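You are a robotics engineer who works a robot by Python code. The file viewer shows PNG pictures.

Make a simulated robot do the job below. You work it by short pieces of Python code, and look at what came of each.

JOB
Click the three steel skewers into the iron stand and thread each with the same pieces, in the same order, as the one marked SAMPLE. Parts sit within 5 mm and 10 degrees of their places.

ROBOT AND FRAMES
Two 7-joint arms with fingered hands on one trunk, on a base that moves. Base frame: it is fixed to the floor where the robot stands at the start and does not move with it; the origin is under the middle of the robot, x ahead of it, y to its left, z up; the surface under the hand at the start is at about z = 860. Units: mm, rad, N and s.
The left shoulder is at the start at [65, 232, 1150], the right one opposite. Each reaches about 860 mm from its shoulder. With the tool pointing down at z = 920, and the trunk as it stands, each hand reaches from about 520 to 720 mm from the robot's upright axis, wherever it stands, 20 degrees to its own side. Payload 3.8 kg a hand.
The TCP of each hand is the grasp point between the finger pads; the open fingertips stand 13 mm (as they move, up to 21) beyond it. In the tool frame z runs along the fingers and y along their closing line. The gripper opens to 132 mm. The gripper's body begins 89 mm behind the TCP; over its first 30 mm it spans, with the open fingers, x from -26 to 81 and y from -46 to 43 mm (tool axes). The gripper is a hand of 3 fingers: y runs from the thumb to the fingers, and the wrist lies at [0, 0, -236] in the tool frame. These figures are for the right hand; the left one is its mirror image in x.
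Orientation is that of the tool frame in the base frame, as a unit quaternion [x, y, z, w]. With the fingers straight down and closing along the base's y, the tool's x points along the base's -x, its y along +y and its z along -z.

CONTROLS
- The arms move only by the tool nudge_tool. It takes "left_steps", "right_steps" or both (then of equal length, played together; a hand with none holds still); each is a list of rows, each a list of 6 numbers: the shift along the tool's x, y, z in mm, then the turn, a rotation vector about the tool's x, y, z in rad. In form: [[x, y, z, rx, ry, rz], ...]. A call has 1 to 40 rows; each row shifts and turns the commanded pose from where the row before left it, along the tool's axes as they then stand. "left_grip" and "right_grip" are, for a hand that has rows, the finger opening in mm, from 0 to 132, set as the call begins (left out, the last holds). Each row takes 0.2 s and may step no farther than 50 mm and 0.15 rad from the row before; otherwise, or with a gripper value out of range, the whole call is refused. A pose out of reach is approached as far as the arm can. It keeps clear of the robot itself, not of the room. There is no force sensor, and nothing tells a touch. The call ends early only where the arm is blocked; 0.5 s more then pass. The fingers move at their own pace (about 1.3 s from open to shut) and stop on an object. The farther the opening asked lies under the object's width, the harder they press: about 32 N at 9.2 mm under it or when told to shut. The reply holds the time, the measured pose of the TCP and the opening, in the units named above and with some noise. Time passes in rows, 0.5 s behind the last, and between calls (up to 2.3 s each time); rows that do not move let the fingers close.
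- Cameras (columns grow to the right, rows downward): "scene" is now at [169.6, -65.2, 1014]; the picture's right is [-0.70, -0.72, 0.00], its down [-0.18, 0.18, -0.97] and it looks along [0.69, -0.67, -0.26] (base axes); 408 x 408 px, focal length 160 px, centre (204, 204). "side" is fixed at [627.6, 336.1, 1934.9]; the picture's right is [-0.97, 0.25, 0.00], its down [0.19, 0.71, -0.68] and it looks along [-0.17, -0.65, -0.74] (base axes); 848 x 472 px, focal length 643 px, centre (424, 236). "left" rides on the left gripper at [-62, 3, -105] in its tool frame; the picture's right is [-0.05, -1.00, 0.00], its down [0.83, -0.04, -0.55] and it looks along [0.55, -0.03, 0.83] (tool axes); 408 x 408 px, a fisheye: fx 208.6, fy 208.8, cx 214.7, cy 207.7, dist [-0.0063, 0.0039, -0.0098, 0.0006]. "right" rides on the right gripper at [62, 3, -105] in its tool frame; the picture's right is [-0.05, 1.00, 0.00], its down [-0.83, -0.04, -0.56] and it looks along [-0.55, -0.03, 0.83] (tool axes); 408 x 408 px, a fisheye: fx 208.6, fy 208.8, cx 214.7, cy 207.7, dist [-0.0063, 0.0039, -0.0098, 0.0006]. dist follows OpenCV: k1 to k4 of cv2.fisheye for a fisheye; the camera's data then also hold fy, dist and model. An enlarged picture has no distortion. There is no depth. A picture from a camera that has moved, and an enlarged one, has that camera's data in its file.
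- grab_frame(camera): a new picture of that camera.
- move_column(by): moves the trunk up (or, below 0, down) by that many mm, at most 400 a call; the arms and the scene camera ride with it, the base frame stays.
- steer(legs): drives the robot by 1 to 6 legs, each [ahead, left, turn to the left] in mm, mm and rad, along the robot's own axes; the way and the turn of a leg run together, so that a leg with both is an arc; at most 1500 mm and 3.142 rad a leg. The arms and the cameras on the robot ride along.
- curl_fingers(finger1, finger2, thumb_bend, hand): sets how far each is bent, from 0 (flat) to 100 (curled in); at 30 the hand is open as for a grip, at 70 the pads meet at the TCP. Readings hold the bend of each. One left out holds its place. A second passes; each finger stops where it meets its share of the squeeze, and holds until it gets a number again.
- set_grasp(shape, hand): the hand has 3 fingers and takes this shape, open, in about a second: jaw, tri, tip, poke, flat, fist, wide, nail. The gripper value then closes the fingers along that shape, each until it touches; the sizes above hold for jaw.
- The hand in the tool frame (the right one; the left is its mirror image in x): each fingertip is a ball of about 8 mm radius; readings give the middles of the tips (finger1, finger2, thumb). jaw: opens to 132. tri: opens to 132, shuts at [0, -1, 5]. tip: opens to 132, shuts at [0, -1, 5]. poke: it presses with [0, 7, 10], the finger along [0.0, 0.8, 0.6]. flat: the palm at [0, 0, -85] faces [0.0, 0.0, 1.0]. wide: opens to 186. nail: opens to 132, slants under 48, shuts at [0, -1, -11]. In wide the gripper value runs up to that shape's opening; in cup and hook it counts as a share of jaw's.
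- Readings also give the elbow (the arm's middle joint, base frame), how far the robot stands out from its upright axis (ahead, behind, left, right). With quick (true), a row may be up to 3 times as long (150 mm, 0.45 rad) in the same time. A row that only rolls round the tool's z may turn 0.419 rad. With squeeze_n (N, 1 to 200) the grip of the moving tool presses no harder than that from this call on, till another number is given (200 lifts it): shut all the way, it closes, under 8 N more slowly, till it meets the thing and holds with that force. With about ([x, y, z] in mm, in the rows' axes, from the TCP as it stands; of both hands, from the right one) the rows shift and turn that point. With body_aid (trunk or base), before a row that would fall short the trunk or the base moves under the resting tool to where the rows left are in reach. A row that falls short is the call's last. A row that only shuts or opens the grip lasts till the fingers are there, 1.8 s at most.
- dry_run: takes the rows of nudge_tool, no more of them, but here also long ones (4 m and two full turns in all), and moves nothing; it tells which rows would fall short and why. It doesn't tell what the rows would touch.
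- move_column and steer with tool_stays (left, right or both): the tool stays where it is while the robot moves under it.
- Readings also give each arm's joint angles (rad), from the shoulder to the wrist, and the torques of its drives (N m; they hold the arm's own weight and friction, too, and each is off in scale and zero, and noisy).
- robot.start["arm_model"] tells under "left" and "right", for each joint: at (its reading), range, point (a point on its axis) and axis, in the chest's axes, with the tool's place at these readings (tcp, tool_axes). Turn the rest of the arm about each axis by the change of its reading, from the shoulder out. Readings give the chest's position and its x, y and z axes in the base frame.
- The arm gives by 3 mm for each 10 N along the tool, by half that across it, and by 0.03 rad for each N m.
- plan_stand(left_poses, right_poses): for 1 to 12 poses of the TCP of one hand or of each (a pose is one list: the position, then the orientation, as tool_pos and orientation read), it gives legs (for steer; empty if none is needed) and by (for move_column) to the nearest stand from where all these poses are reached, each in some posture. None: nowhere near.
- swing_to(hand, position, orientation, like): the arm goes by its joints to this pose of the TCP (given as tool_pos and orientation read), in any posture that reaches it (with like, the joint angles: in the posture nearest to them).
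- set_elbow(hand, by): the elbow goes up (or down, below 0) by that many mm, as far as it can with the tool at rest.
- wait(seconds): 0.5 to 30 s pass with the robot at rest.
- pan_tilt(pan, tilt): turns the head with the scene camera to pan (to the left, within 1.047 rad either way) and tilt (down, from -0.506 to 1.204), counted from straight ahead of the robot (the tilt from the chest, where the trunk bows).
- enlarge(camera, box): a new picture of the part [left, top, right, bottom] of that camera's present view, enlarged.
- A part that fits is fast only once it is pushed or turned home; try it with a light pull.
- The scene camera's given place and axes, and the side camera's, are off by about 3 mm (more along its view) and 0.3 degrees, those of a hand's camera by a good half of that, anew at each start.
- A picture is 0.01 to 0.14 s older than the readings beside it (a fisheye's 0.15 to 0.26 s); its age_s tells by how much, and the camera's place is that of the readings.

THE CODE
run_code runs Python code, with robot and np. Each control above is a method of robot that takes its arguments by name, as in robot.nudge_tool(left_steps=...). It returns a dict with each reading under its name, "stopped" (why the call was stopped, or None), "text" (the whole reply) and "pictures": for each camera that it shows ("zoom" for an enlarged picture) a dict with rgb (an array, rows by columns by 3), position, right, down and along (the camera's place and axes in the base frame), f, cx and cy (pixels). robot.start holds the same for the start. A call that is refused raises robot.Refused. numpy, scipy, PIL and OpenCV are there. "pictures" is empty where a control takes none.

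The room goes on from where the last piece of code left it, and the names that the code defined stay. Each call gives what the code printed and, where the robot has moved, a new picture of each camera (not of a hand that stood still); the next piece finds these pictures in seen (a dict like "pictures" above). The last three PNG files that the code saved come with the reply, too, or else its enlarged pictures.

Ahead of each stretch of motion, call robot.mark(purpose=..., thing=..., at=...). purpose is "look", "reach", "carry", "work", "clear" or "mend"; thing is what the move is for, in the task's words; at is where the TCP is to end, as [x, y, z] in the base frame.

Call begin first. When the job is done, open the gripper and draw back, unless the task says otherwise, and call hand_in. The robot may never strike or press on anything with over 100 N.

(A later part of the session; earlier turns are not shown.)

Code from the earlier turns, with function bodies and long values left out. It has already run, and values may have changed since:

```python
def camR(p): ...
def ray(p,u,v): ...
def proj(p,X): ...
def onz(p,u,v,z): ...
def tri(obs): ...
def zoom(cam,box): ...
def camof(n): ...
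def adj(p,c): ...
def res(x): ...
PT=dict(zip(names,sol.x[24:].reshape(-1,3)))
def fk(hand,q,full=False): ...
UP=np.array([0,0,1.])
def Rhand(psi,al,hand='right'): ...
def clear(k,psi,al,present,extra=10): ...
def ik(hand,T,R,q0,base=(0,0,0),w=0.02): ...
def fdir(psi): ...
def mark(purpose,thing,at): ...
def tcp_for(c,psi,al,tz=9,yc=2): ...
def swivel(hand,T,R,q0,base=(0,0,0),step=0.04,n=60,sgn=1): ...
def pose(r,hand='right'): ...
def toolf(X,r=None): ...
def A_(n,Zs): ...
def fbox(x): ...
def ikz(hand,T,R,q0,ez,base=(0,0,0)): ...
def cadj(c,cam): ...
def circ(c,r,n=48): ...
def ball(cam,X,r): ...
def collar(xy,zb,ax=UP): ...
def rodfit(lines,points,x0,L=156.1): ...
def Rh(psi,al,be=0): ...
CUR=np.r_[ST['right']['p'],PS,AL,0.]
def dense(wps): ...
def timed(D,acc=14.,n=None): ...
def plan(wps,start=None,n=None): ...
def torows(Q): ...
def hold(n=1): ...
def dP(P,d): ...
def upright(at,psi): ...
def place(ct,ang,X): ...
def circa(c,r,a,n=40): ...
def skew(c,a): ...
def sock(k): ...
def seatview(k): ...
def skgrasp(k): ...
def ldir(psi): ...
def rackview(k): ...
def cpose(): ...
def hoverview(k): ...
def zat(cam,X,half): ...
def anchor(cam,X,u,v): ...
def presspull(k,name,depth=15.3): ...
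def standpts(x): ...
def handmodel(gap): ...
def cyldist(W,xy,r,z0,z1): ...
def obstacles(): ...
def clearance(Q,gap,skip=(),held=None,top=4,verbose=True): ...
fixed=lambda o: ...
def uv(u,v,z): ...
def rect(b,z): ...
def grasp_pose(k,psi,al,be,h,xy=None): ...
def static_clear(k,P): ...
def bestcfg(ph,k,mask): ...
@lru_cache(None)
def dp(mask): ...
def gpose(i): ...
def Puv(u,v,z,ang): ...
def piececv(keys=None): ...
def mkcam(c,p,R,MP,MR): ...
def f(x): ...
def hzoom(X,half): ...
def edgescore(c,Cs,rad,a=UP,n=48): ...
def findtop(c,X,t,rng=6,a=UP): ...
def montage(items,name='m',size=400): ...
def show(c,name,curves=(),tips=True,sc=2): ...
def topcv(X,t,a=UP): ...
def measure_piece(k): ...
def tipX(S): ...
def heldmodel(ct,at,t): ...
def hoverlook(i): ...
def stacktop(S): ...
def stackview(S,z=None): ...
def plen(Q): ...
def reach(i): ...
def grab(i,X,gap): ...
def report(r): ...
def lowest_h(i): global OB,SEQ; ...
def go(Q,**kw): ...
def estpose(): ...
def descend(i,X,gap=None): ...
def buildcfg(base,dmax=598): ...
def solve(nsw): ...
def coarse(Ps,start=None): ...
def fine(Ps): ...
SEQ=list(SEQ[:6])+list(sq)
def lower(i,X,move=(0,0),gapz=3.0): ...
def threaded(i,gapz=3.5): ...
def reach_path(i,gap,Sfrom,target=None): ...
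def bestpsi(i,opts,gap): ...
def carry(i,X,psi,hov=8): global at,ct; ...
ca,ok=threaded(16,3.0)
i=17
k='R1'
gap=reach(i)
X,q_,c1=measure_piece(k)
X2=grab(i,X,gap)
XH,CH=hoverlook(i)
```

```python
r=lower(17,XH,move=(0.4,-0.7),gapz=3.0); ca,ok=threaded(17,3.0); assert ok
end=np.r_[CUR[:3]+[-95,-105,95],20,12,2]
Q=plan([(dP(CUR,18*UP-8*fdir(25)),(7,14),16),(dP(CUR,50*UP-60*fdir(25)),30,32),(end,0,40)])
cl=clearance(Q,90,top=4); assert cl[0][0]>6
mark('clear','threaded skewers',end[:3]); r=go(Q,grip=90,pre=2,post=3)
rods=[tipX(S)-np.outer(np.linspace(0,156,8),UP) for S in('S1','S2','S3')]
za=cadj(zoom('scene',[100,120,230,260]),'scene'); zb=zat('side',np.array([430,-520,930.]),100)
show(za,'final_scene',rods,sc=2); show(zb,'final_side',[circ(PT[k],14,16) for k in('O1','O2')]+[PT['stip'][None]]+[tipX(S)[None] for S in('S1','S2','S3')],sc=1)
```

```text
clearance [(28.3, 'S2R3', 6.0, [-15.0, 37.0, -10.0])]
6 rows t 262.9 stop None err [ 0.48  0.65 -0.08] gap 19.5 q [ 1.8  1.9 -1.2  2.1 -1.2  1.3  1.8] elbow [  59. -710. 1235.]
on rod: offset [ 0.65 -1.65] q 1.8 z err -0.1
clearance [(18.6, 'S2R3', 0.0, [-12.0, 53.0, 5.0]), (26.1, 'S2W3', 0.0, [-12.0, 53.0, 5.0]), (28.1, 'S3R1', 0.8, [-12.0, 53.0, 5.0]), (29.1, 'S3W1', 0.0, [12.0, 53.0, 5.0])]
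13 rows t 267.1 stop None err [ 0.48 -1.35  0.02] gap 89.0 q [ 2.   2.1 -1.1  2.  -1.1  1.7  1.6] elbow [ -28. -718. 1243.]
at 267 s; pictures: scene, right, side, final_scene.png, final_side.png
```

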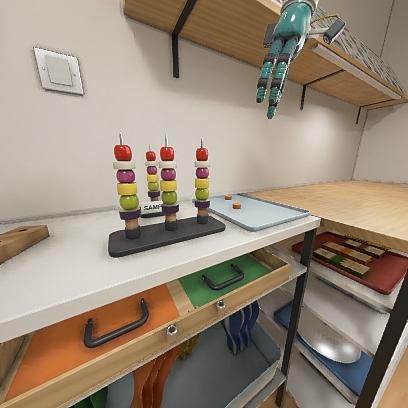

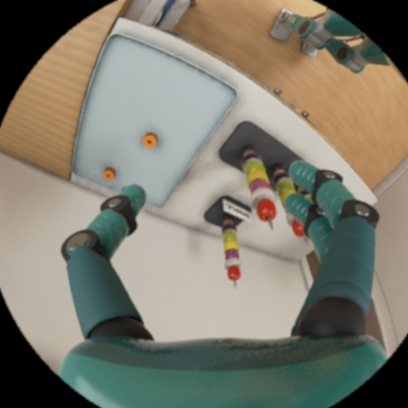

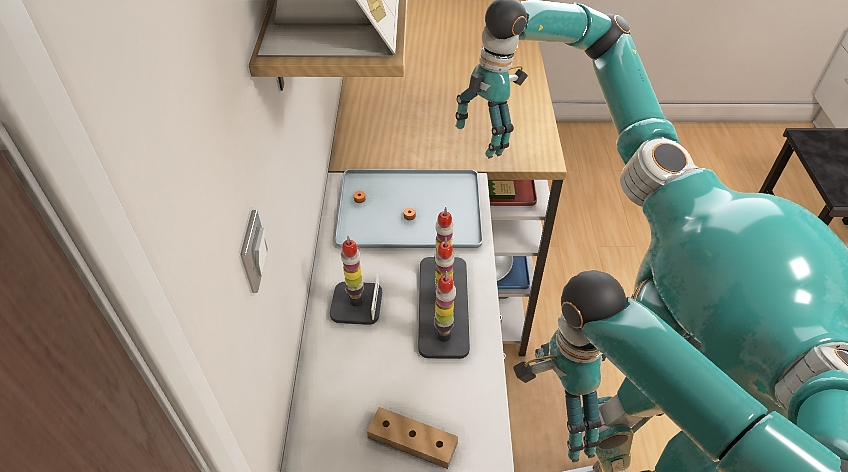

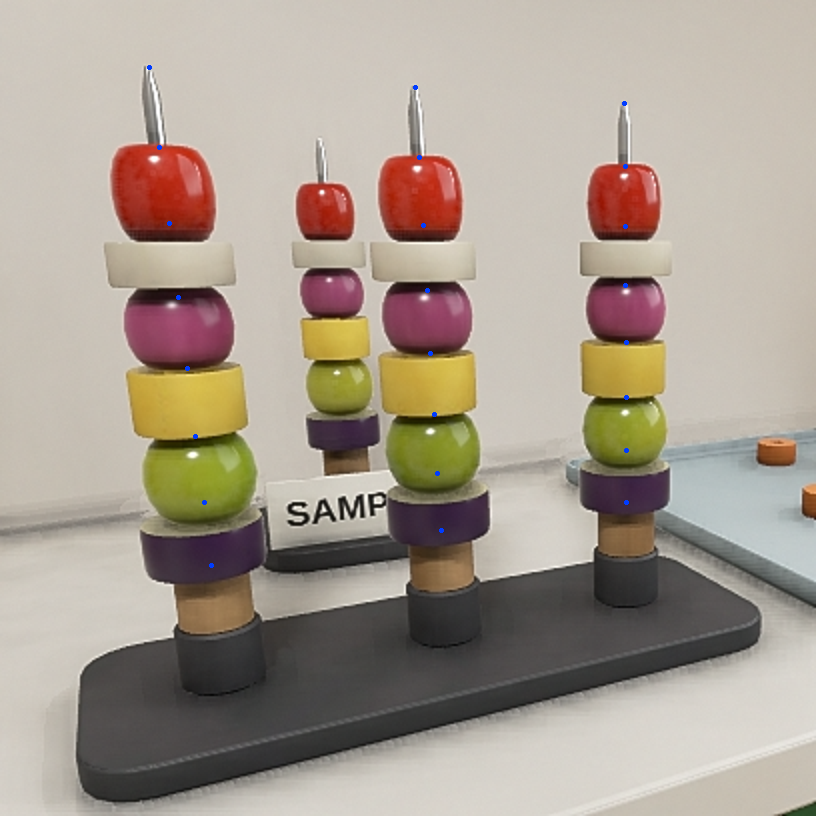

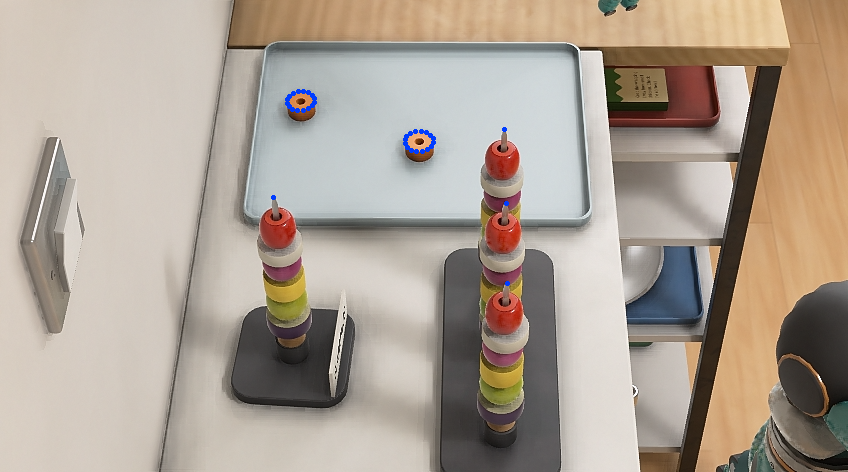

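Request:
hand_in()

```text
Handed in.
```

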